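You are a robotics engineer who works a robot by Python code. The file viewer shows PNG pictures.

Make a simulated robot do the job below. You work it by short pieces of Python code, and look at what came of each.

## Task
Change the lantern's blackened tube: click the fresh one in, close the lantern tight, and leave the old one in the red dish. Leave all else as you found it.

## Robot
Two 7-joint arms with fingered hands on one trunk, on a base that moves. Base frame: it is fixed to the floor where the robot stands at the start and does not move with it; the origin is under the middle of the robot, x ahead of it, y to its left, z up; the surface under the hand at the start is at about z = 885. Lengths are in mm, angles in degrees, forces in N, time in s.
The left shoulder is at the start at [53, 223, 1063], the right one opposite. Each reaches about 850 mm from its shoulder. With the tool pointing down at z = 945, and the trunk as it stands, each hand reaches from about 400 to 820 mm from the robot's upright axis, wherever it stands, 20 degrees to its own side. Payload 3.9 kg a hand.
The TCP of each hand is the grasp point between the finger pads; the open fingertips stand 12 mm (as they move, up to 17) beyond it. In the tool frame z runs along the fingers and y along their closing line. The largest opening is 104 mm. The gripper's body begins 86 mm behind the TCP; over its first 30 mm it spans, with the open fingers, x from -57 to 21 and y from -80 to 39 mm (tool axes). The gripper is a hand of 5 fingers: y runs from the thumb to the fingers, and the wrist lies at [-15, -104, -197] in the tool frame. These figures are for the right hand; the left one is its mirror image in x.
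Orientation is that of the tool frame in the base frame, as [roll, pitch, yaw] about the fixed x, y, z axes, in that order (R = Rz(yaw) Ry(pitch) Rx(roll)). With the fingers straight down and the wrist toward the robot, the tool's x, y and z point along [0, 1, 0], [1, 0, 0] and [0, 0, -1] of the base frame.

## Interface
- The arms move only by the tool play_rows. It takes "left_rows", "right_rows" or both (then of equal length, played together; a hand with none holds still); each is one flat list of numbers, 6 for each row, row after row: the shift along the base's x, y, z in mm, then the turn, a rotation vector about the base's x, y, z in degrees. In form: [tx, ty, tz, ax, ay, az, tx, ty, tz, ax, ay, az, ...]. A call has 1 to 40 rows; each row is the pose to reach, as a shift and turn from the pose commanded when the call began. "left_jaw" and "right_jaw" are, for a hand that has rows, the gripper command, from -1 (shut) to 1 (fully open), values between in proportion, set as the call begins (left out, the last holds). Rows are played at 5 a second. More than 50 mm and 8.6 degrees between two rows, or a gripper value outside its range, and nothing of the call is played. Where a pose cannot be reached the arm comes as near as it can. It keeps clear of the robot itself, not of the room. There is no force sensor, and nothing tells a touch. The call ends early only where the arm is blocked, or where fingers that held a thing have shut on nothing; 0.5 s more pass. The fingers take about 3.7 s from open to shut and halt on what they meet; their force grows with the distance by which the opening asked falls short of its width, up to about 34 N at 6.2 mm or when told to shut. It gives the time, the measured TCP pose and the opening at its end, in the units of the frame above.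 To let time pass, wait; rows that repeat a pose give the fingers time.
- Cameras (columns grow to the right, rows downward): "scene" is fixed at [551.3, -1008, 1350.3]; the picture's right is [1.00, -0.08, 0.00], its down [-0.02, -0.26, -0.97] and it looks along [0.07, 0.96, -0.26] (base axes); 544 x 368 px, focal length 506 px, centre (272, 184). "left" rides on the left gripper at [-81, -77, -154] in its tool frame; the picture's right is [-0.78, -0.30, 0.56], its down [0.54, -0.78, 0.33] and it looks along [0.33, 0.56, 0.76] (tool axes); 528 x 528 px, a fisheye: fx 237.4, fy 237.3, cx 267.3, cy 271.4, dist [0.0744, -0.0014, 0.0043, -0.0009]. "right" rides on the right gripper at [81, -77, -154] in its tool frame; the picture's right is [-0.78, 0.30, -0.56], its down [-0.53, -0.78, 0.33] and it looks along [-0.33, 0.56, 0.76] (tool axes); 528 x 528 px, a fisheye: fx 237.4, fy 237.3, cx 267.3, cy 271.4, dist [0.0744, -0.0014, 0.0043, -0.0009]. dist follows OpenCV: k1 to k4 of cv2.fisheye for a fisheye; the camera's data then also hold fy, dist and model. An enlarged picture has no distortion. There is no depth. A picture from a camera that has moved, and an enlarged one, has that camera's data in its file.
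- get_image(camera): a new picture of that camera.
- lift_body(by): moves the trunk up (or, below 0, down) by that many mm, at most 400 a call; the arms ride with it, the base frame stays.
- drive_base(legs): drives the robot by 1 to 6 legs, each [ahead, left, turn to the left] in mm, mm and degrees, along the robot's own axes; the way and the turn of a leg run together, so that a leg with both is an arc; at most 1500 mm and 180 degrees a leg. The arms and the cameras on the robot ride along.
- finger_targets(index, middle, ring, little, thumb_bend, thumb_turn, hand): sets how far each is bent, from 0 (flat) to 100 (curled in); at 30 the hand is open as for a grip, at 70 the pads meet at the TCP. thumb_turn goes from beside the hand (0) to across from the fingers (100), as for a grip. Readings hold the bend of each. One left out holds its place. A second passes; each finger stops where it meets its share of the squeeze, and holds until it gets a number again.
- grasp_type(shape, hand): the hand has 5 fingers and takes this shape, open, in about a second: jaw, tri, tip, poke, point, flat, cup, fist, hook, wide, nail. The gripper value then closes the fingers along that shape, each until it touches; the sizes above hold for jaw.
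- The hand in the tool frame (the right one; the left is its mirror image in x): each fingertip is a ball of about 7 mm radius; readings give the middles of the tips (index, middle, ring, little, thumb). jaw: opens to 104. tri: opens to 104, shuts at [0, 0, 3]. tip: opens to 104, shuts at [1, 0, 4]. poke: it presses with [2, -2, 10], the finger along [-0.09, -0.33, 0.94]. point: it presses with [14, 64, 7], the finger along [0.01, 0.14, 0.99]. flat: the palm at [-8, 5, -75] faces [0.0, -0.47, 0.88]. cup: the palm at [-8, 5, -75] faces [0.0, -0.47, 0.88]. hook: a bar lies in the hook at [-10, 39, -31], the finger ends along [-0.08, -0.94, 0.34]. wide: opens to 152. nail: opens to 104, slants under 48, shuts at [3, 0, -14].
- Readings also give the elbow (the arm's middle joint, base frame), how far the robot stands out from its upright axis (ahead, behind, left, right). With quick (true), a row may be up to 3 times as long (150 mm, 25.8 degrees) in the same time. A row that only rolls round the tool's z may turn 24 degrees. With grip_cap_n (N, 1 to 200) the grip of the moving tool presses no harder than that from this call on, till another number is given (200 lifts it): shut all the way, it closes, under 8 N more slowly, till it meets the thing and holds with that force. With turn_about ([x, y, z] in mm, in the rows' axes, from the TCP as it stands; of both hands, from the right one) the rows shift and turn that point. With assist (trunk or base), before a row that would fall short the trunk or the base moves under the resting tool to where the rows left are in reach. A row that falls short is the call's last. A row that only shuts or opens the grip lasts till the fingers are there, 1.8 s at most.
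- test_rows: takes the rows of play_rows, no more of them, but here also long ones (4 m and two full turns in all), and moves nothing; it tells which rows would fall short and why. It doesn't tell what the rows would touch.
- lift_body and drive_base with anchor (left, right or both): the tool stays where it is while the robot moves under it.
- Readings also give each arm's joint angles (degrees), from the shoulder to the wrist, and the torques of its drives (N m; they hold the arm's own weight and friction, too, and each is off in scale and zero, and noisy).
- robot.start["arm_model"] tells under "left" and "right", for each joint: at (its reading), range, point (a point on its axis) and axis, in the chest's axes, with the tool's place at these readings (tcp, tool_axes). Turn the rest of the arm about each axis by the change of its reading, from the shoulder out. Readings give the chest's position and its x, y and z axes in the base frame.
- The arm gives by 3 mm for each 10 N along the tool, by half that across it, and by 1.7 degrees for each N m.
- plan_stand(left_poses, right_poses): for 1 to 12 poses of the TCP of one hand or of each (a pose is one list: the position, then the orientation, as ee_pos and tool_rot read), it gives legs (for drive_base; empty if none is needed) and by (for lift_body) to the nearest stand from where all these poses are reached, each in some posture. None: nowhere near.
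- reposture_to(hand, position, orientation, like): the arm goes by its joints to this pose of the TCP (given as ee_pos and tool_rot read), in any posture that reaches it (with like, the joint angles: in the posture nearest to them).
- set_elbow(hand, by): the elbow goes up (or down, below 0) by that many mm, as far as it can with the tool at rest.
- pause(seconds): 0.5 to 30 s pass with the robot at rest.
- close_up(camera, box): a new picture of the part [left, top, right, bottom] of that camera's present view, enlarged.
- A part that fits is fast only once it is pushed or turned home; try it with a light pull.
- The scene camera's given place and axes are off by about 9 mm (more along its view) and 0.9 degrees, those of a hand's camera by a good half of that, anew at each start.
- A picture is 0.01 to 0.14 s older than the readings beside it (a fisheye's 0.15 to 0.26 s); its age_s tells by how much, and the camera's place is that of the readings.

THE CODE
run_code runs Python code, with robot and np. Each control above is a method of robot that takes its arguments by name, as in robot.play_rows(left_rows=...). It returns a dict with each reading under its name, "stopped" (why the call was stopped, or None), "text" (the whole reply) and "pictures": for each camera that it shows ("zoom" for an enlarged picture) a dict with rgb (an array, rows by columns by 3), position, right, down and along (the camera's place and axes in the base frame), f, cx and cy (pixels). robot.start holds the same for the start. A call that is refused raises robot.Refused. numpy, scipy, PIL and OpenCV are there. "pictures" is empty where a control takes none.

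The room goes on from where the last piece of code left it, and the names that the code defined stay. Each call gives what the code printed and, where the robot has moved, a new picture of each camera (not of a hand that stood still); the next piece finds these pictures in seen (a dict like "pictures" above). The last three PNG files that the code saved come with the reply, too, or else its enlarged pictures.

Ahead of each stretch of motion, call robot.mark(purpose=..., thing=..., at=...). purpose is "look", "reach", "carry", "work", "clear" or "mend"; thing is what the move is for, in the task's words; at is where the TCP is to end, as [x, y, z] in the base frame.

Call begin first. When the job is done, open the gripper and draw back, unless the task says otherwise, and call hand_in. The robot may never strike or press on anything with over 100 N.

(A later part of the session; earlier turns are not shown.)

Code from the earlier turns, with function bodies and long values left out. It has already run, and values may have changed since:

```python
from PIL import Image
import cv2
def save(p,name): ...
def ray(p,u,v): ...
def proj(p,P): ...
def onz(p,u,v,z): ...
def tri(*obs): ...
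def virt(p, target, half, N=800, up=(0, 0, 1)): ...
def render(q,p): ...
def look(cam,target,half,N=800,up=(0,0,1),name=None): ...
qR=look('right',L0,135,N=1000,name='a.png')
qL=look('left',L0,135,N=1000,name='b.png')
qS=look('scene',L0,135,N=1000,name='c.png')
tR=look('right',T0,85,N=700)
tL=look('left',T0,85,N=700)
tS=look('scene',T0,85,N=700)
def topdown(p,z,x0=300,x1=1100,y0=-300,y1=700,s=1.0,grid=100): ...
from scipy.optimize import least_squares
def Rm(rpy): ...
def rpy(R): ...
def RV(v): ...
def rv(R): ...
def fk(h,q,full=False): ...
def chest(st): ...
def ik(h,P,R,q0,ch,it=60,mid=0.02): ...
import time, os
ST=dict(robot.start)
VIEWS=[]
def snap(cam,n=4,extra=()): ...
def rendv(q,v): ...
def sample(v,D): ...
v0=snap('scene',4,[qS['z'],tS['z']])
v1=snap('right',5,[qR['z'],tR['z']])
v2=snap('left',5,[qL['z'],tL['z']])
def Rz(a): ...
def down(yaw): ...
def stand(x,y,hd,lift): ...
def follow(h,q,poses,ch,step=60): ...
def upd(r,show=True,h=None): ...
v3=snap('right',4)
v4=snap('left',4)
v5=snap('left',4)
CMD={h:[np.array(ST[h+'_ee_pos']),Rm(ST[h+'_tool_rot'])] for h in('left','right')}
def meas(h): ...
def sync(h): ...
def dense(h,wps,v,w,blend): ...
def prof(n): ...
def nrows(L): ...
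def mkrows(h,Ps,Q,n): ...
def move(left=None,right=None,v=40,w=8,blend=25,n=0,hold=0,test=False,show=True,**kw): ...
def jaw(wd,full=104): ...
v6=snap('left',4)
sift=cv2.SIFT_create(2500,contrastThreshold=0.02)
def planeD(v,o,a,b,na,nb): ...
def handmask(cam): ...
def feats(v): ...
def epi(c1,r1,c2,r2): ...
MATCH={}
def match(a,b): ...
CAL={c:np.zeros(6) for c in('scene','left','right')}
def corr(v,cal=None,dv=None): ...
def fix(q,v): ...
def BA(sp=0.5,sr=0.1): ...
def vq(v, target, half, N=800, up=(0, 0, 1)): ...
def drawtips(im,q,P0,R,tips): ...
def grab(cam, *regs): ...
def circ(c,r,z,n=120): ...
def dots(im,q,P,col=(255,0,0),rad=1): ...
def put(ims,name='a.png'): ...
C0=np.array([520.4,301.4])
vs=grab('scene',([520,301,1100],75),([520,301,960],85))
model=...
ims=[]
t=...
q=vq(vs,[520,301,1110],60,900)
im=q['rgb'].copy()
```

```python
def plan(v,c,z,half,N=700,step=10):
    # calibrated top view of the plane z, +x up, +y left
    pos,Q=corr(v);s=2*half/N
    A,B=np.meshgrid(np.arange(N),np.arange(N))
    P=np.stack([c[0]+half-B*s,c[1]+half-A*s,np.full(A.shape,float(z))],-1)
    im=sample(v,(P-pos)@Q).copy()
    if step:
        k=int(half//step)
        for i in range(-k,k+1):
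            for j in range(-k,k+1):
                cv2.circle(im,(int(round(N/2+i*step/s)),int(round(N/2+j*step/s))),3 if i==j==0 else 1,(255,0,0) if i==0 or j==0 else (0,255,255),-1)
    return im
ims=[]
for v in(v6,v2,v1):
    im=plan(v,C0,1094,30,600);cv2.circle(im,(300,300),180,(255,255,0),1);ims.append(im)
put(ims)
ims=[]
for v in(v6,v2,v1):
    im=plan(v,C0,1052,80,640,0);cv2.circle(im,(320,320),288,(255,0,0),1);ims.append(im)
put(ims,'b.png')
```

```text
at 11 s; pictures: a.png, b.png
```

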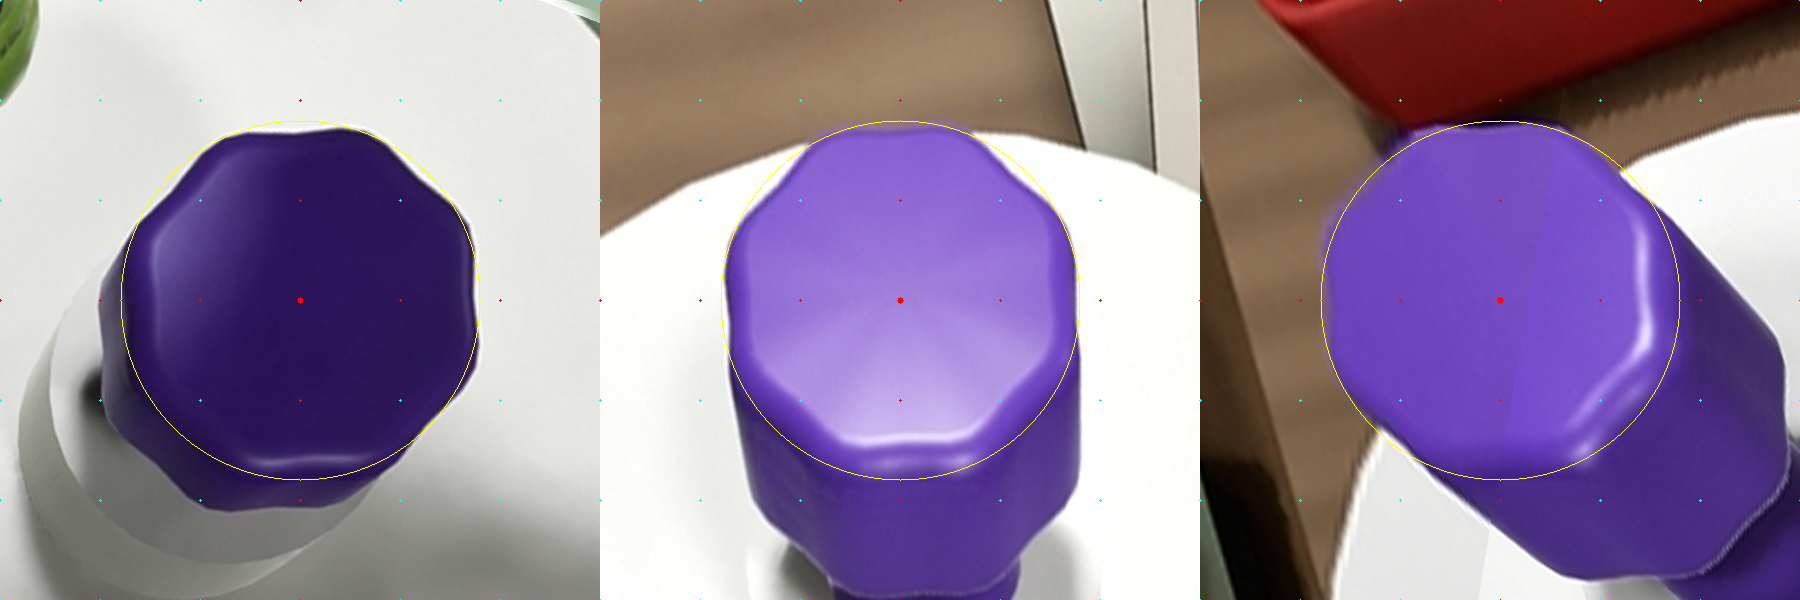

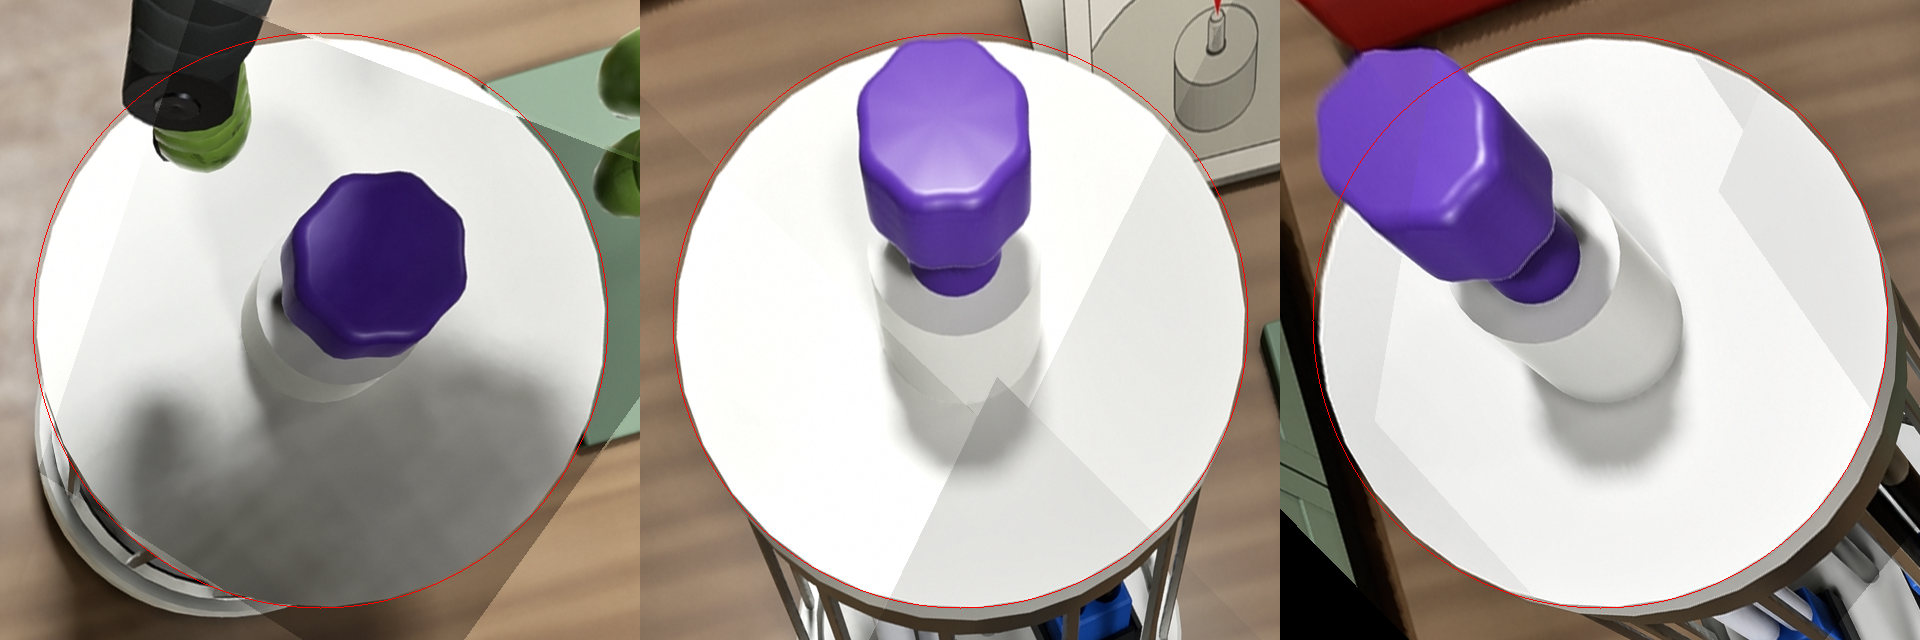

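```python
C0=np.array([520.1,301.1])
KO=np.array([0.75,-0.6,0])
def kpose(yaw,z,C=None):
    C=C0 if C is None else C
    R=down(yaw);return (np.r_[C,z]-R@KO,R)
robot.mark(purpose='reach',thing='lantern knob',at=[520,301,1091.5])
move(left=[kpose(2,1112),kpose(2,1091.5)],v=15,blend=8)
move(left=[(None,None)],left_jaw=-1,grip_cap_n=25,hold=1)
def chk(t,half,cams=('scene','left'),name='a.png',model=(),N=800,tips=('left',)):
    ims=[];out={}
    for c in cams:
        v=grab(c,(t,half));q=vq(v,t,half,N);im=q['rgb'].copy()
        for m in model:dots(im,q,m)
        for h in tips:drawtips(im,q,*meas(h),np.array(ST[h+'_fingertips']))
        ims.append(im);out[c]=q
    put(ims,name);return out
o=chk([520,301,1075],60,model=[circ(C0,18,1095,24),circ(C0,20,1070,24)])
```

```text
rows 4 t 12.9 stopped None
left [ 516.7  301.8 1091.1] [179.9, 0.2, 1.8] err [-2.67  1.33 -0.4 ] [-0.11  0.2  -0.2 ] w 58.8 
  q [75.4, 17.7, -53.9, 68.4, 95.8, -92.5, -54.8] tq [18.74, 0.04, 5.53, 2.6, 0.65, 0.5, -0.07] 
  tips [[-8.2, 36.8, 4.2], [9.7, 37.6, 3.4], [25.1, -7.1, -55.0], [36.9, -8.3, -62.6], [0.8, -38.7, 2.8]] [47.0, 47.0, 95.0, 96.0, 48.0, 100.0]
rows 1 t 15.2 stopped None
left [ 516.2  301.7 1091.4] [179.8, 0.3, 1.7] err [-3.17  1.23 -0.1 ] [-0.21  0.29 -0.3 ] w 27.0 
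  q [75.4, 17.7, -53.9, 68.4, 95.9, -92.6, -54.9] tq [19.52, -0.49, 5.17, 2.18, 0.31, 0.74, -0.12] 
  tips [[-8.2, 18.5, 3.9], [9.5, 21.7, 3.8], [24.9, -6.9, -62.1], [35.8, -8.0, -68.3], [0.5, -19.9, 2.9]] [61.0, 59.0, 99.0, 100.0, 60.0, 100.0]
at 15 s; pictures: scene, left, a.png
```

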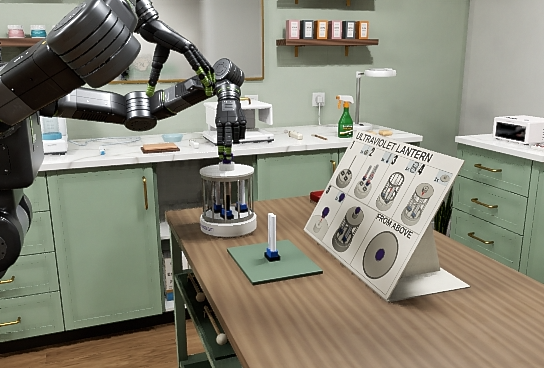

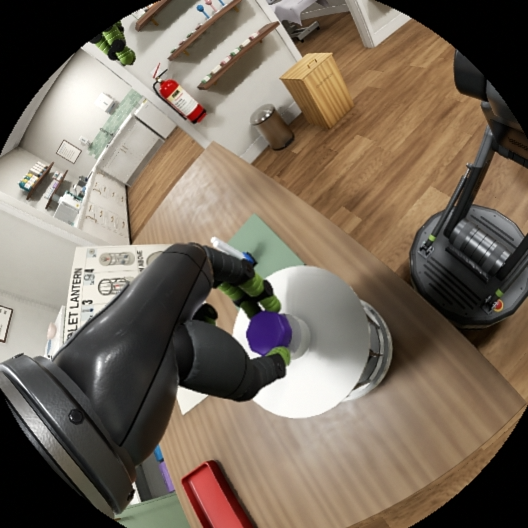

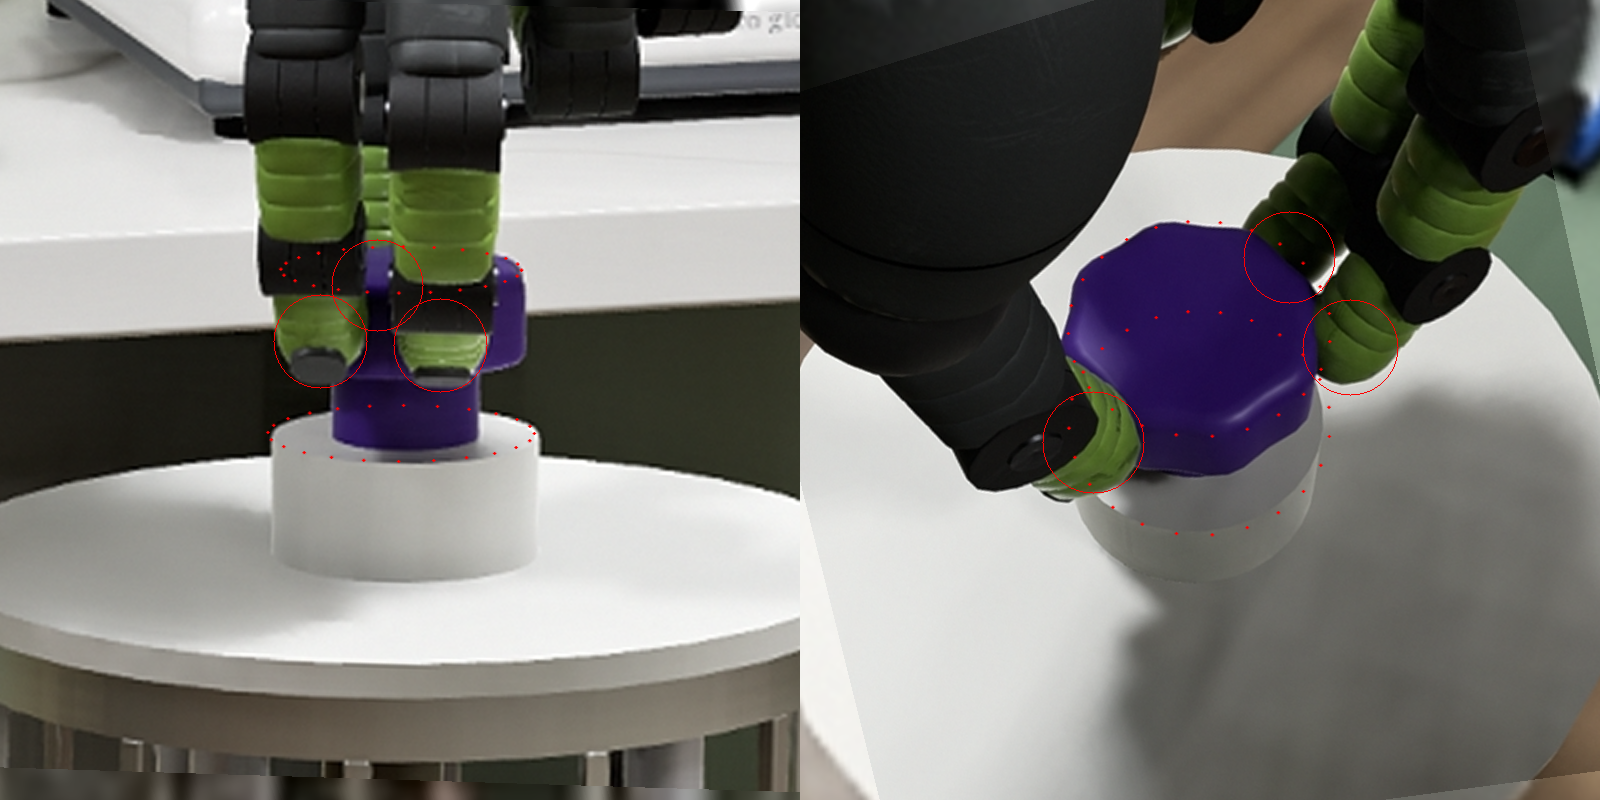

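```python
CMD['left'][0]+=np.array([-1.6,1.7,0])
KO=np.array([3.2,0.8,0])
o0=chk([520,301,990],125,cams=('scene','right'),name='b.png',tips=())
robot.mark(purpose='work',thing='lantern knob',at=[520,301,1092])
move(left=[kpose(32,1091.8)],w=10)
o1=chk([520,301,990],125,cams=('scene','right'),name='c.png',tips=())
o=chk([520,301,1075],60,model=[circ(C0,18,1095,24),circ(C0,20,1070,24)])
```

```text
rows 5 t 16.6 stopped None
left [ 516.   298.5 1092.2] [-179.9, 0.1, 31.8] err [-0.96 -1.58  0.4 ] [ 0.03  0.14 -0.2 ] w 25.7 
  q [72.7, 24.9, -55.8, 85.8, 83.3, -79.5, -19.4] tq [17.96, 0.45, 5.9, 2.44, 0.13, 1.08, 0.0] 
  tips [[-8.5, 19.7, 3.9], [9.5, 21.7, 3.8], [25.3, -4.5, -66.0], [36.7, -5.4, -69.5], [-0.4, -21.4, 3.0]] [61.0, 59.0, 100.0, 100.0, 60.0, 100.0]
at 17 s; pictures: scene, left, b.png, c.png, a.png
```

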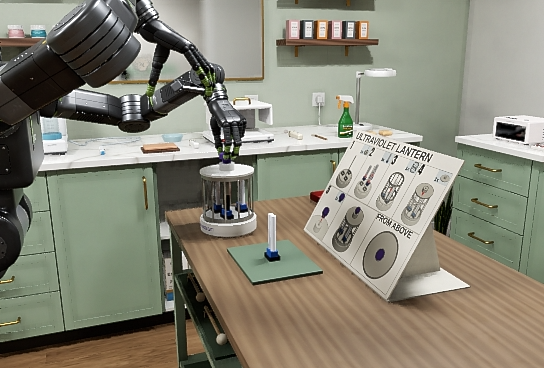

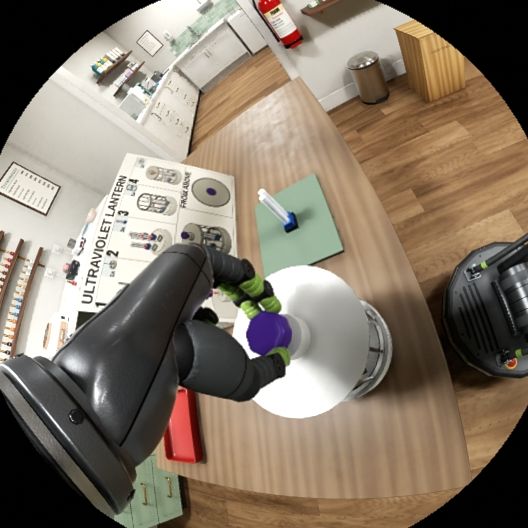

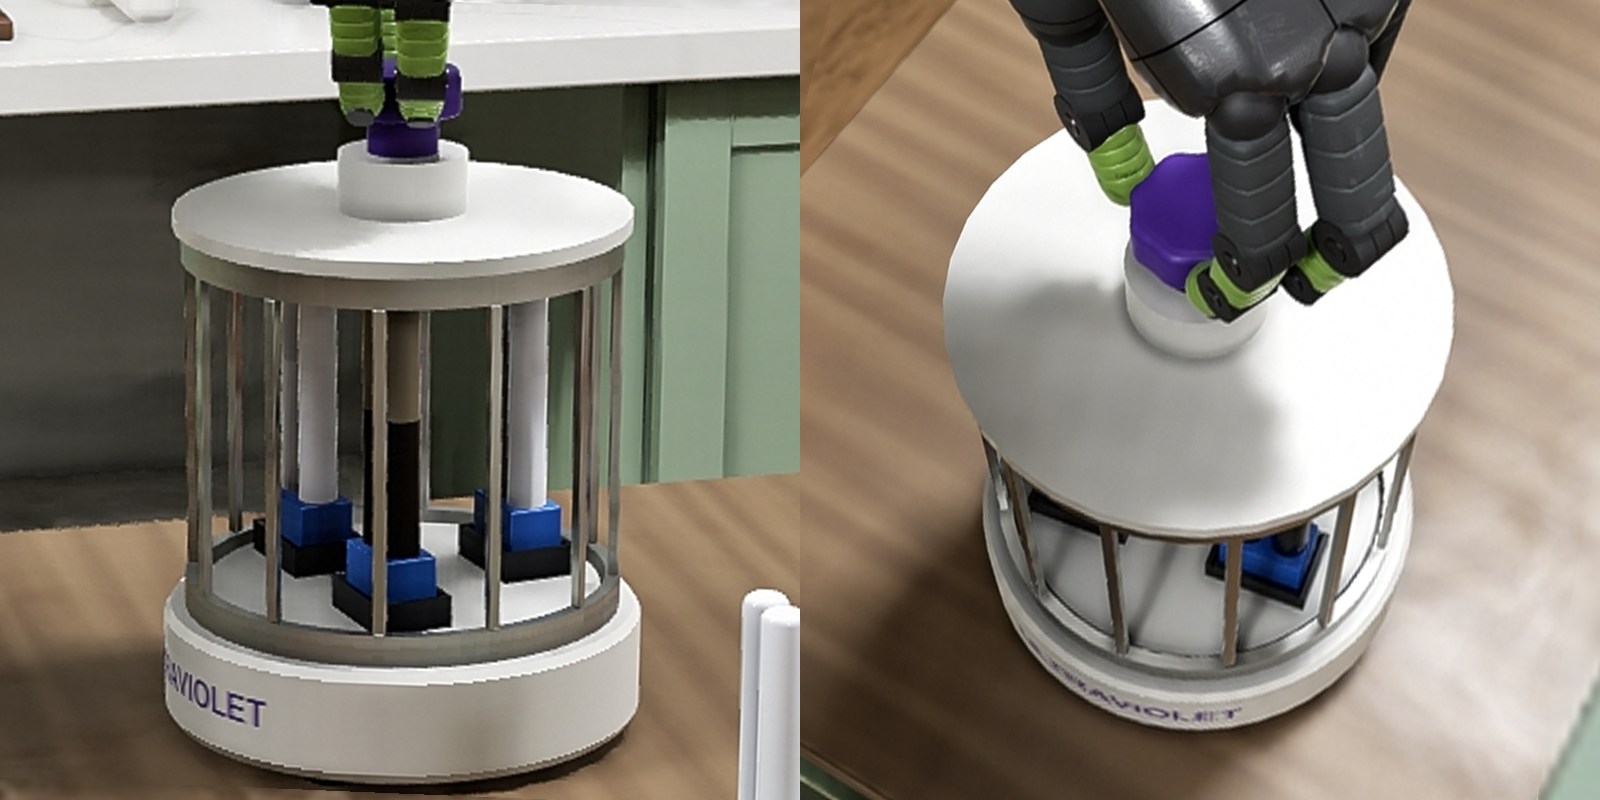

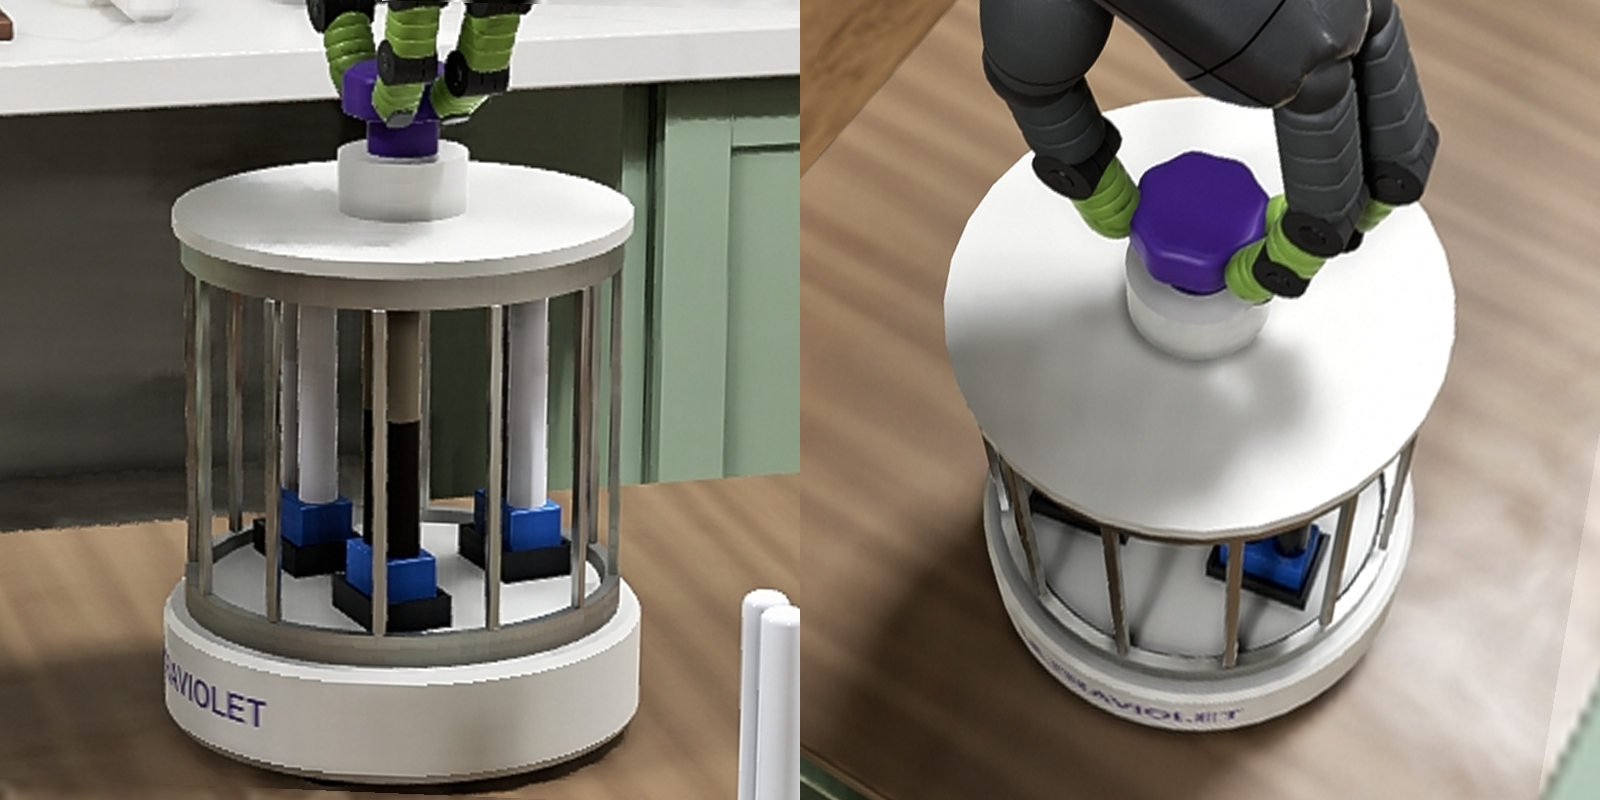

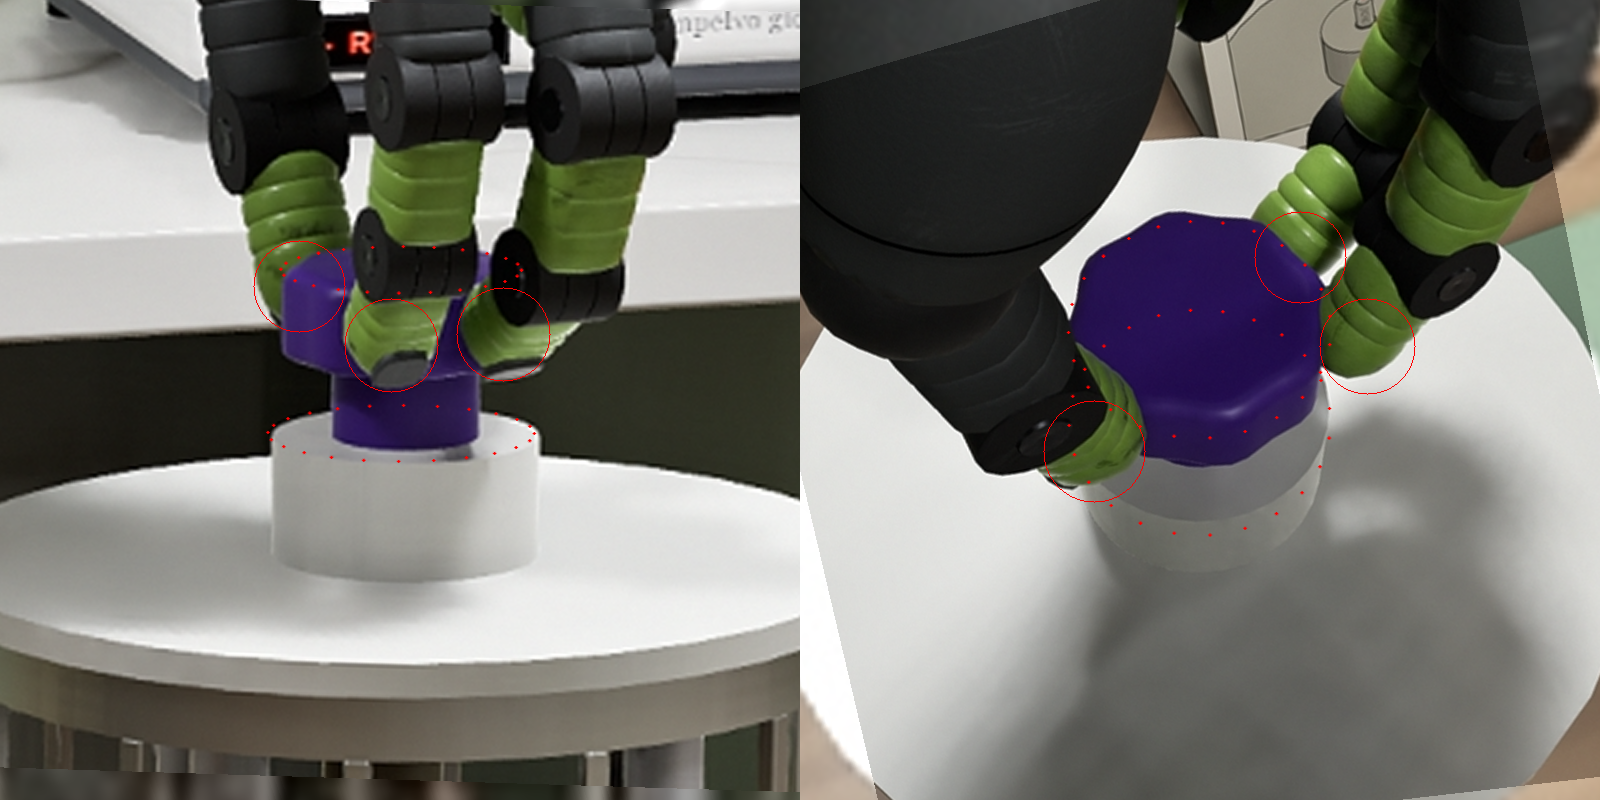

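```python
def arc(y0,y1,z0,z1,step=10):
    n=int(np.ceil(abs(y1-y0)/step));return [kpose(y0+(y1-y0)*i/n,z0+(z1-z0)*i/n) for i in range(1,n+1)]
wp=arc(32,182,1091.8,1092.8)
r=move(left=wp,w=8.3,blend=0,test=True)
follow('left',ST['left_joint angles'],wp[2::3],chest(ST))
print(ST['chest position'])
```

```text
20 rows: every row is in reach
left fingertips at the last pose, as now bent (base frame): [[531.0, 318.0, 1089.0], [513.0, 321.0, 1088.0], [498.0, 294.0, 1158.0], [486.0, 292.0, 1162.0], [524.0, 278.0, 1089.0]]
left [ 518.  299. 1092.] [180.   0.  62.] err 0.0 0.0 [ 77.  30. -66.  98.  67. -74.  21.] elbow [ 230.  566. 1197.]
left [ 519.  298. 1092.] [180.   0.  92.] err 0.0 0.0 [ 83.  26. -75. 102.  54. -84.  59.] elbow [ 246.  553. 1224.]
left [ 521.  298. 1092.] [180.   0. 122.] err 0.0 0.0 [ 99.  19. -94.  97.  61. -91.  96.] elbow [ 269.  515. 1301.]
left [ 523.  299. 1093.] [180.   0. 152.] err 0.0 0.0 [ 109.    7. -109.   85.   79.  -95.  122.] elbow [ 284.  452. 1355.]
left [ 523.  300. 1093.] [ 180.    0. -178.] err 0.0 0.0 [ 113.   -4. -121.   67.  100. -100.  138.] elbow [ 293.  388. 1371.]
[7.2, 128.3, 1253.4]
at 17 s; pictures: scene
```

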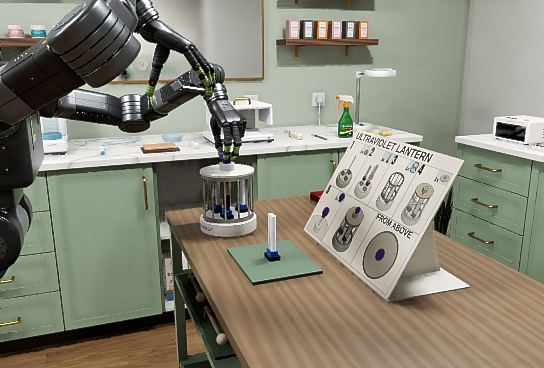

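```python
r=move(left=wp,w=8.3,blend=0)
print(ST['left_elbow'])
o=chk([520,301,1075],45,model=[circ(C0,18,1095,24),circ(C0,11,1070,24)],tips=())
v7=snap('left',4)
put([o['scene']['rgb']],'b.png')
```

```text
rows 20 t 21.0 stopped None
left [ 524.   298.8 1093.3] [179.7, 0.3, -177.6] err [ 0.67 -1.61  0.5 ] [ 0.31 -0.29  0.4 ] w 23.8 
  q [100.6, 0.0, -98.9, 67.0, 79.4, -115.1, 139.1] tq [19.02, 1.03, 4.82, -0.83, -0.07, -1.96, -0.21] 
  tips [[-7.1, 18.8, 4.2], [9.5, 21.7, 3.8], [25.3, -4.5, -66.0], [36.7, -5.4, -69.5], [0.8, -20.4, 2.6]] [61.0, 59.0, 100.0, 100.0, 60.0, 100.0]
[304.6, 419.1, 1310.6]
view 7 left 7.2 [500, 510, 509, 883, 892, 533, 530, 905, 918, 554, 553, 562]
at 21 s; pictures: scene, left, a.png, b.png
```

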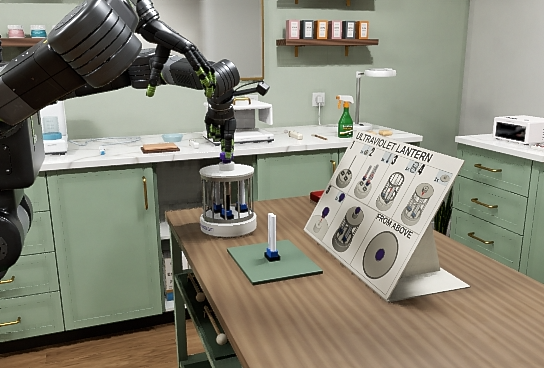

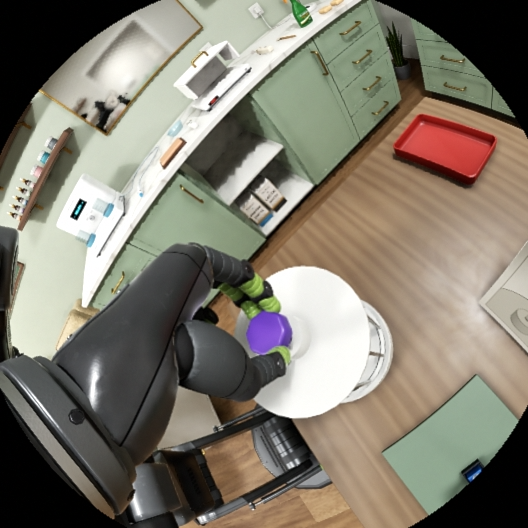

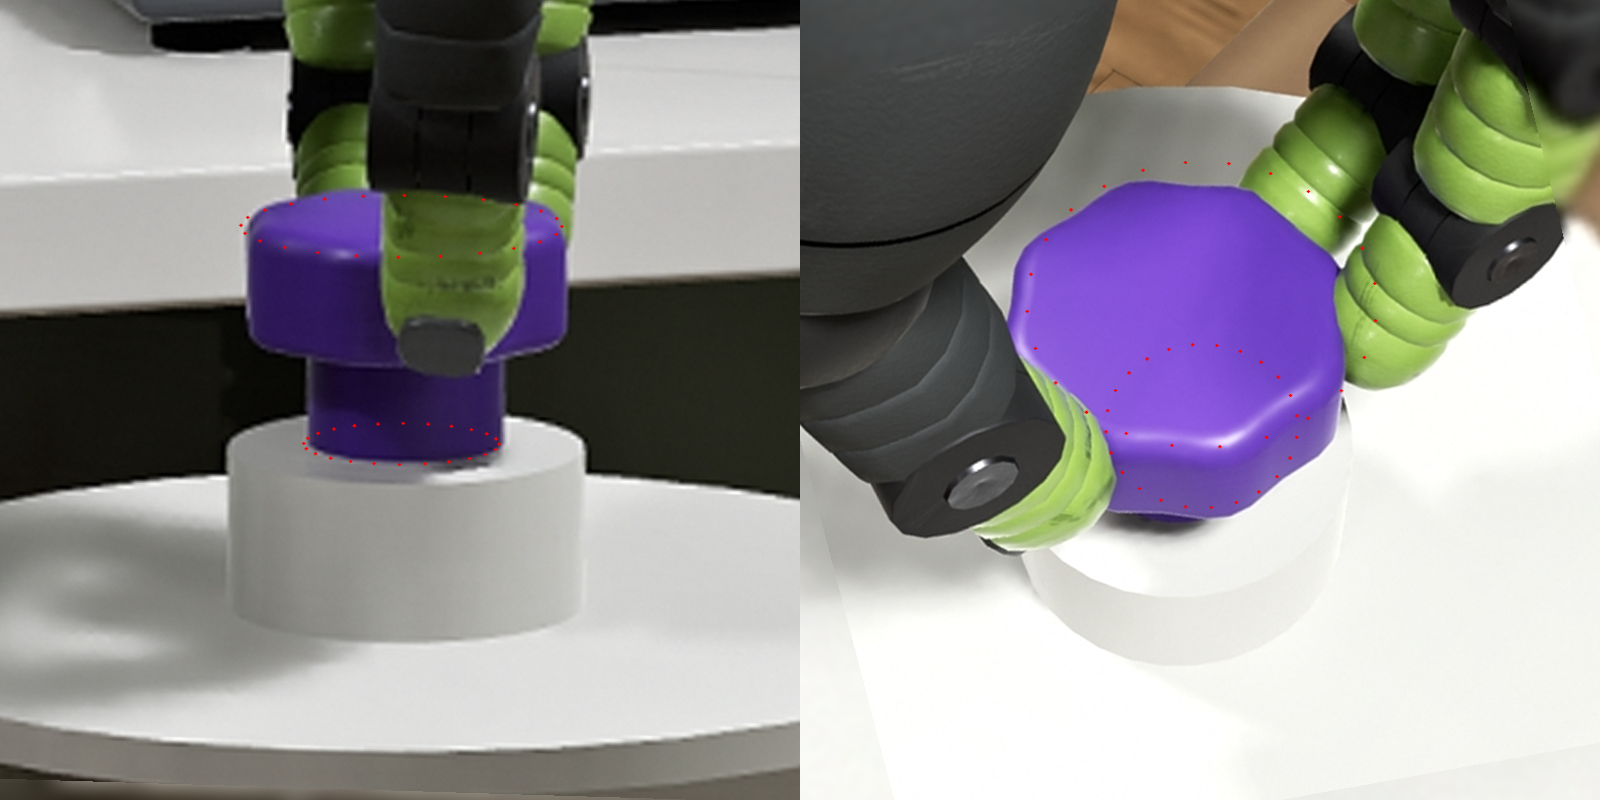

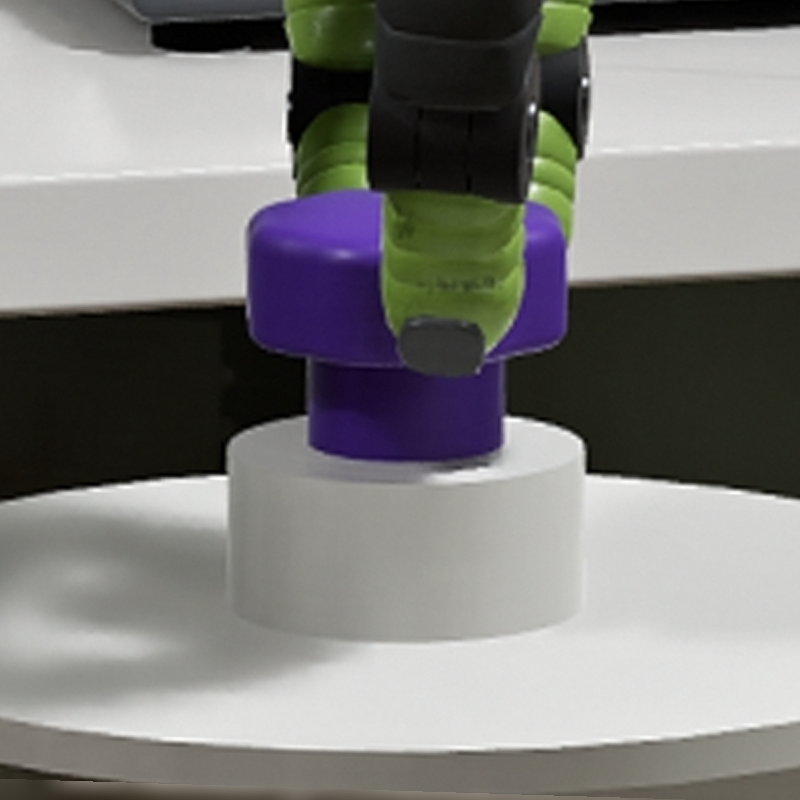

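```python
for i in range(7):match(VIEWS[i],v7)
BA(1.2,0.15)
from scipy.ndimage import gaussian_filter1d
def fitcirc(v,c,r,z,win=4,a0=0,a1=360,fixr=False,sign=0):
    pos,Q=corr(v);c=np.array(c[:2],float)
    for w in(win,1.2):
        an=np.radians(np.linspace(a0,a1,240));rr=r+np.arange(-w-.5,w+.5,.05)
        P=np.stack([c[0]+np.outer(np.cos(an),rr),c[1]+np.outer(np.sin(an),rr),np.full((len(an),len(rr)),float(z))],-1)
        im=sample(v,(P-pos)@Q).astype(float);g=gaussian_filter1d(im,4,axis=1,order=1)
        g=np.linalg.norm(g,axis=2) if not sign else sign*g.sum(2)
        g[:,:10]=0;g[:,-10:]=0
        k=g.argmax(1);s=g.max(1);E=P[np.arange(len(an)),k,:2][s>np.percentile(s,80)*.25]
        f=lambda x:np.r_[np.linalg.norm(E-x[:2],axis=1)-(r if fixr else x[2])]
        x=np.r_[c,r]
        for fs in(1.5,.3):x=least_squares(f,x,loss='cauchy',f_scale=fs).x
        c=x[:2];r=r if fixr else x[2]
    return np.r_[c,r,(np.abs(f(x))<.4).sum()]
for v in(v1,v2,v3,v4,v5,v6,v7):print(v['id'],fitcirc(v,C0,71.3,1052,sign=-1))
print('knob top',tri((fix(qR,v1),497,165),(fix(qL,v2),498,243),(fix(qS,v0),511,136)))
print('tcp now',v7['tcp']+v7['dv'][:3]+np.cross(np.radians(v7['dv'][3:]),v7['tcp']-v7['p']['position']),'cmd',CMD['left'][0])
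print('tcp v6',v6['tcp']+v6['dv'][:3]+np.cross(np.radians(v6['dv'][3:]),v6['tcp']-v6['p']['position']),'cmd',[530,305,1126.7])
q=vq(v7,v7['tcp'],45,800);im=q['rgb'].copy();dots(im,q,circ(C0,18,1095.6,24));dots(im,q,circ(C0,20,1070,24));drawtips(im,q,v7['tcp']+v7['dv'][:3],v7['R'],v7['tips']);put([im])
```

```text
0 7 {'bg': 42}
1 7 {'table': 5}
2 7 {'table': 4, 'floor': 6, 'bg': 24}
3 7 {'table': 9, 'card': 5, 'bg': 6}
4 7 {'table': 7, 'floor': 6, 'card': 8, 'bg': 12}
5 7 {'table': 5, 'card': 5, 'bg': 10}
6 7 {'floor': 18}
scene [-6.97  7.6  -0.03  0.35  0.3   0.18] +- [4.87 4.32 5.95 0.17 0.17 0.25]
left [-1.11 13.71 -0.3   0.16 -0.07  0.39] +- [0.82 0.78 5.84 0.08 0.08 0.21]
right [ 3.49 -3.69  0.87  0.04  0.1   0.32] +- [1.3  1.35 5.83 0.13 0.13 0.23]
0 scene [-0.1   0.11 -0.    0.01  0.01  0.01]
1 right [ 0.74 -0.08  0.49  0.02  0.04 -0.  ]
2 left [ 0.31 -0.37  0.99 -0.06 -0.05  0.19]
3 right [-0.79  0.13 -0.5  -0.01 -0.04 -0.  ]
4 left [-0.71  0.29 -0.66  0.01 -0.01  0.15]
5 left [-0.86  0.43 -0.03 -0.16  0.02  0.17]
6 left [ 0.44 -0.93 -0.7   0.13 -0.02  0.16]
7 left [ 0.98  0.43  0.42  0.13  0.18 -0.68]
median mrad 0.15071227280674115
1 [520.18 300.42  70.99 213.  ]
2 [520.01 300.5   71.01 227.  ]
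3 [519.99 300.48  71.07 233.  ]
4 [519.95 300.57  71.18 234.  ]
5 [520.07 300.48  71.06 239.  ]
6 [519.95 300.37  71.01 174.  ]
7 [522.12 300.27  70.82 162.  ]
knob top (array([ 520.1,  300.5, 1095.5]), array([0.2, 0.4, 0.6]))
tcp now [ 525.39  300.58 1094.16] cmd [ 523.33  300.41 1092.8 ]
tcp v6 [ 532.32  302.95 1125.86] cmd [530, 305, 1126.7]
at 21 s; pictures: a.png
```

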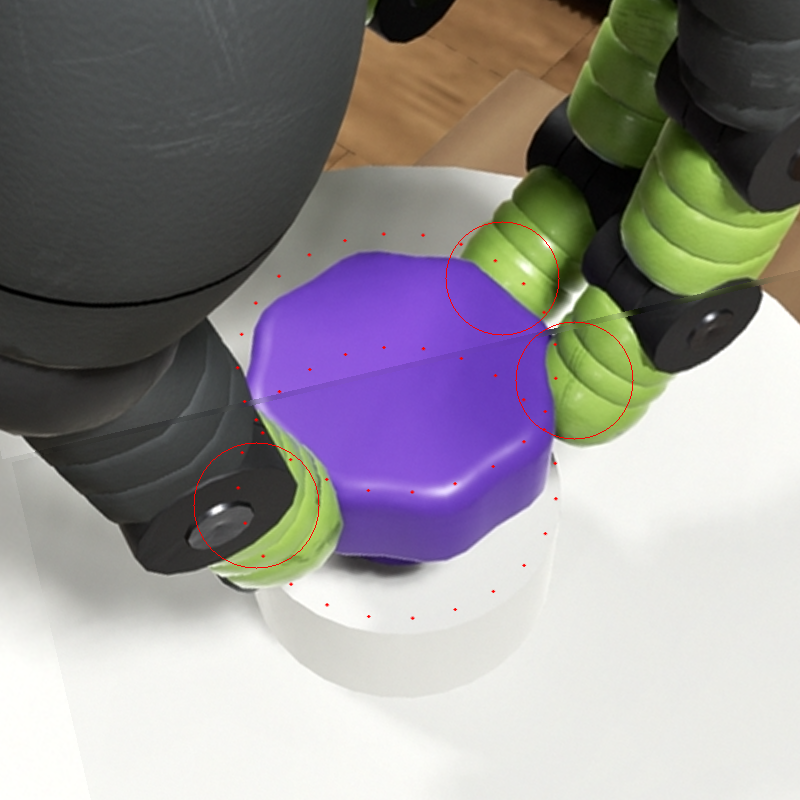

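```python
for k in [k for k in MATCH if 7 in k]:del MATCH[k]
v7['dv']=np.zeros(6);BA(0.8,0.1)
C0=np.mean([fitcirc(v,C0,71.3,1052,sign=-1)[:2] for v in(v1,v2,v3,v4,v5,v6)],0);print(C0)
def grip(h,j,cap=None,hold=0):
    kw={h:[(None,None)],h+'_jaw':j}
    if cap:kw['grip_cap_n']=cap
    return move(hold=hold,**kw)
def roll(h,deg,step,test=False,**kw):
    n=nrows(abs(deg)/step);rows=[]
    for s in prof(n):rows+=[0,0,0,0,0,round(float(deg*s),3)]
    if test:print(robot.test_rows(**{h+'_rows':rows})['text']);return
    r=robot.play_rows(**{h+'_rows':rows},**kw);upd(r,False);CMD[h][1]=Rz(deg)@CMD[h][1];P,R=meas(h)
    extra=[l for l in r['text'].split('\n') if l.split(':')[0] not in ST]
    print('roll',deg,'t',ST['time'],r['stopped'],extra,P,ST[h+'_tool_rot'],'err',P-CMD[h][0],rv(R@CMD[h][1].T),'w',ST[h+'_width'],'\n  q',ST[h+'_joint angles'],'tq',ST[h+'_joint torques'])
    if r['stopped']:raise RuntimeError(r['stopped'])
roll('left',-225,20,test=True)
```

```text
scene [-5.63  6.38  0.26  0.33  0.44  0.19] +- [4.65 3.68 5.91 0.12 0.13 0.22]
left [-0.19 13.84 -0.44  0.28 -0.14  0.17] +- [0.73 0.73 5.82 0.07 0.07 0.21]
right [ 3.86 -3.05  0.75  0.16  0.11  0.26] +- [0.95 1.01 5.8  0.1  0.1  0.21]
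0 scene [-0.04  0.04  0.    0.    0.01  0.  ]
1 right [ 0.56 -0.08  0.32  0.02  0.04 -0.  ]
2 left [ 0.49 -0.6   0.97  0.   -0.05  0.02]
3 right [-0.58  0.11 -0.33 -0.01 -0.04 -0.  ]
4 left [-0.15  0.04 -0.33  0.08 -0.01 -0.02]
5 left [-0.33  0.46  0.34 -0.07  0.04 -0.  ]
6 left [ 0.04  0.05 -0.98  0.01  0.03 -0.01]
median mrad 0.14697496897364656
[519.76 301.25]
every row is in reach
left fingertips at the last pose, as now bent (base frame): [[504.0, 291.0, 1088.0], [515.0, 277.0, 1088.0], [544.0, 285.0, 1158.0], [554.0, 278.0, 1162.0], [537.0, 314.0, 1089.0]]
at 21 s; pictures: scene
```

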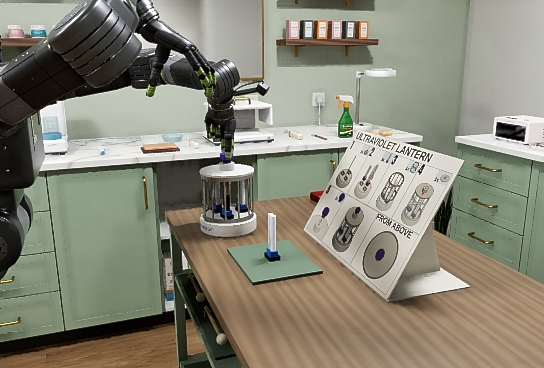

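```python
robot.mark(purpose='work',thing='lantern knob',at=[520,301,1093])
KO=np.zeros(3)
grip('left',jaw(58))
move(left=[kpose(174,1092.8)],w=8.5)
roll('left',-217,20)
def lidfit(h='left',z=1052):
    v=grab(h,(np.r_[C0,z],85));f=fitcirc(v,C0,71.1,z,sign=-1);P,R=meas(h)
    t=P[:2]-(f[:2]-C0);print('lid fit',f,'true tcp xy',t,'cmd',CMD[h][0]);return t
lidfit()
o=chk([520,301,1075],45,model=[circ(C0,18,1095,24),circ(C0,11,1070,24)],tips=())
```

```text
rows 1 t 22.7 stopped None
left [ 523.9  298.6 1093.6] [-180.0, -0.1, -178.0] err [ 0.57 -1.81  0.8 ] [-0.   0.1  0. ] w 58.5 
  q [100.6, -0.1, -98.8, 66.8, 79.6, -115.1, 138.5] tq [18.56, 1.07, 4.9, -1.27, -0.45, -0.53, -0.06] 
  tips [[-8.0, 35.9, 3.6], [9.7, 35.8, 4.0], [24.2, -7.9, -57.2], [37.0, -8.3, -63.1], [-0.3, -37.5, 3.3]] [48.0, 48.0, 96.0, 97.0, 47.0, 100.0]
rows 1 t 23.6 stopped None
left [ 519.4  298.7 1091.7] [-180.0, -0.2, 174.0] err [-0.36 -2.55 -1.1 ] [0.02 0.2  0.  ] w 58.5 
  q [103.7, 2.1, -102.6, 73.1, 81.2, -110.0, 134.9] tq [17.7, 0.72, 5.08, -1.62, -0.52, -0.54, -0.01] 
  tips [[-8.0, 35.9, 3.6], [9.7, 35.8, 4.0], [23.9, -7.5, -56.3], [37.3, -7.6, -61.5], [-0.3, -37.5, 3.3]] [48.0, 48.0, 95.0, 96.0, 47.0, 100.0]
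roll -217 t 26.9 None [] [ 519.4  299.7 1093.3] [180.0, -0.2, -43.1] err [-0.36 -1.55  0.5 ] [-0.14 -0.15 -0.1 ] w 58.5 
  q [92.1, 3.1, -83.4, 34.9, 120.6, -109.5, -108.4] tq [19.69, -0.6, 4.0, 0.39, 0.73, -0.27, -0.09]
lid fit [522.2  300.68  71.07 151.  ] true tcp xy [516.97 300.27] cmd [ 519.76  301.25 1092.8 ]
at 27 s; pictures: scene, left, a.png
```

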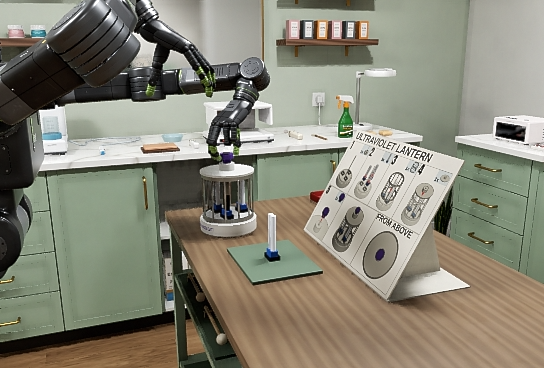

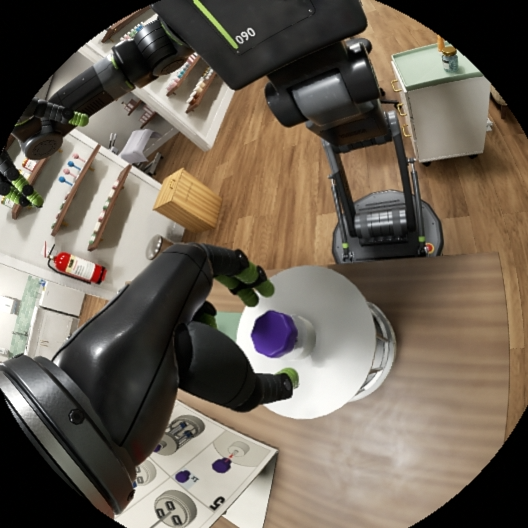

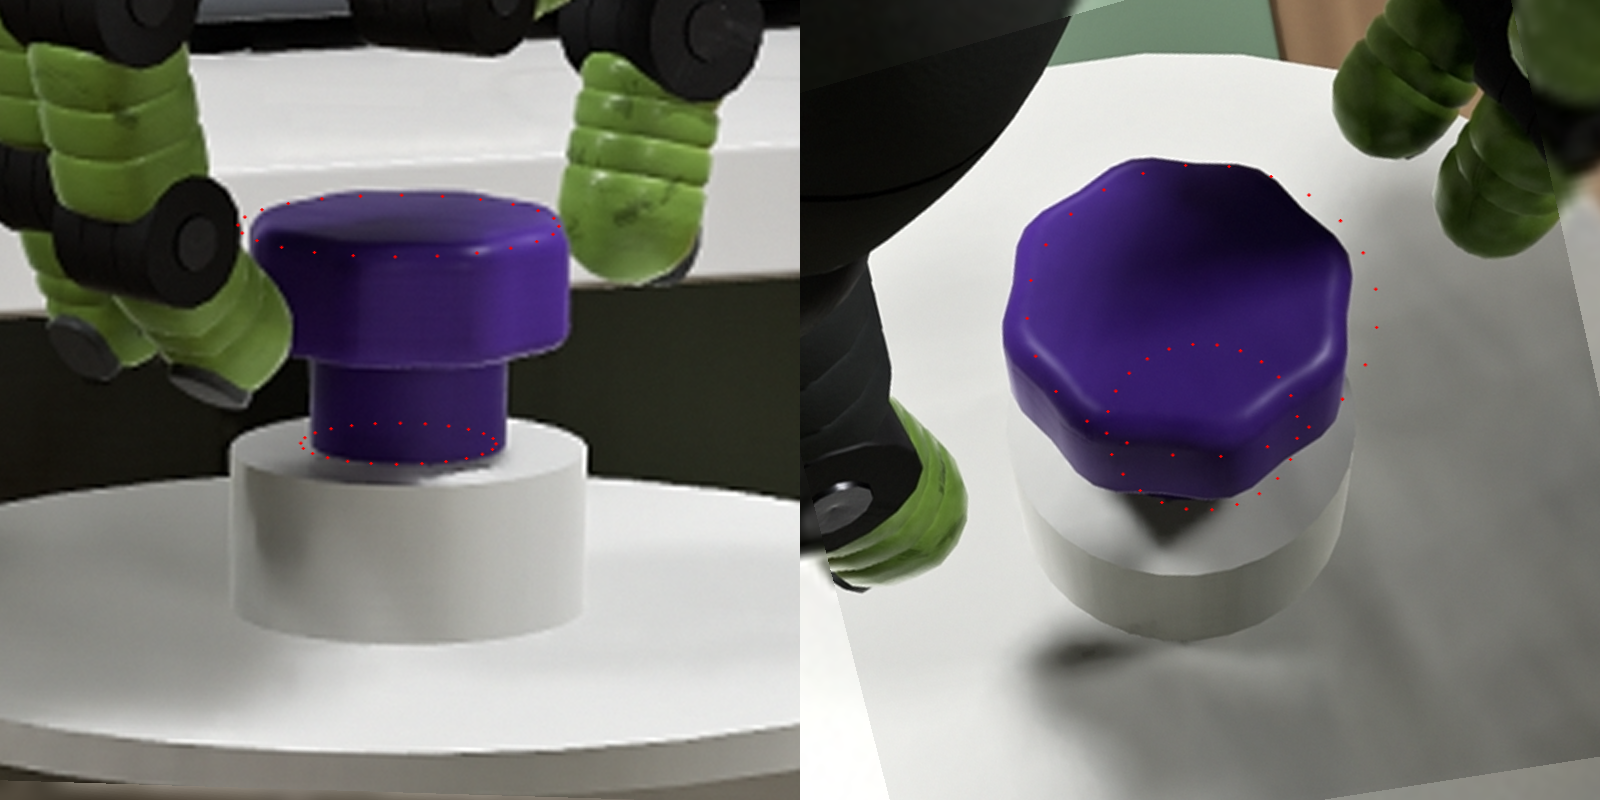

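```python
CK=np.array([521.8,301.8])
move(left=[kpose(-43,1092.3,CK)],left_jaw=-1,grip_cap_n=25,hold=5)
move(left=[kpose(-35,1094.3,CK)],w=8.5)
roll('left',217,16)
lidfit()
o=chk([520,301,1075],45,model=[circ(C0,18,1095,24),circ(C0,11,1070,24)],tips=())
```

```text
rows 1 t 28.5 stopped None
left [ 520.   301.1 1091.8] [180.0, -0.2, -43.0] err [-1.8 -0.7 -0.5] [-0.14 -0.15 -0.  ] w 27.5 
  q [92.0, 2.4, -83.5, 33.5, 120.4, -109.9, -109.2] tq [20.25, 0.88, 3.75, 0.41, 0.4, -0.06, -0.02] 
  tips [[-9.2, 19.7, 4.1], [9.3, 20.6, 4.2], [25.5, -6.9, -57.7], [36.3, -7.8, -65.3], [-0.3, -21.3, 2.6]] [60.0, 60.0, 97.0, 98.0, 59.0, 100.0]
rows 1 t 29.3 stopped None
left [ 520.6  301.6 1092.3] [179.8, 0.1, -35.2] err [-1.2 -0.2 -2. ] [-0.11  0.2  -0.2 ] w 23.2 
  q [92.8, 6.5, -86.1, 39.9, 125.0, -103.7, -100.5] tq [22.73, 0.46, 5.31, -0.46, 0.52, 0.35, -0.13] 
  tips [[-9.2, 19.7, 4.1], [9.3, 20.6, 4.2], [23.4, -6.0, -63.8], [37.0, -6.5, -69.5], [0.7, -21.4, 3.1]] [60.0, 60.0, 100.0, 100.0, 59.0, 100.0]
roll 217 t 32.9 None [] [ 521.7  300.5 1092.7] [179.7, 0.1, -178.0] err [-0.1 -1.3 -1.6] [ 0.3  -0.09  0.  ] w 22.5 
  q [106.9, -1.1, -108.9, 67.9, 89.5, -108.4, 139.7] tq [20.17, 2.14, 5.27, -2.41, -0.8, -0.74, 0.04]
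lid fit [519.71 298.79  70.55 164.  ] true tcp xy [521.76 302.96] cmd [ 521.8  301.8 1094.3]
at 33 s; pictures: scene, left, a.png
```

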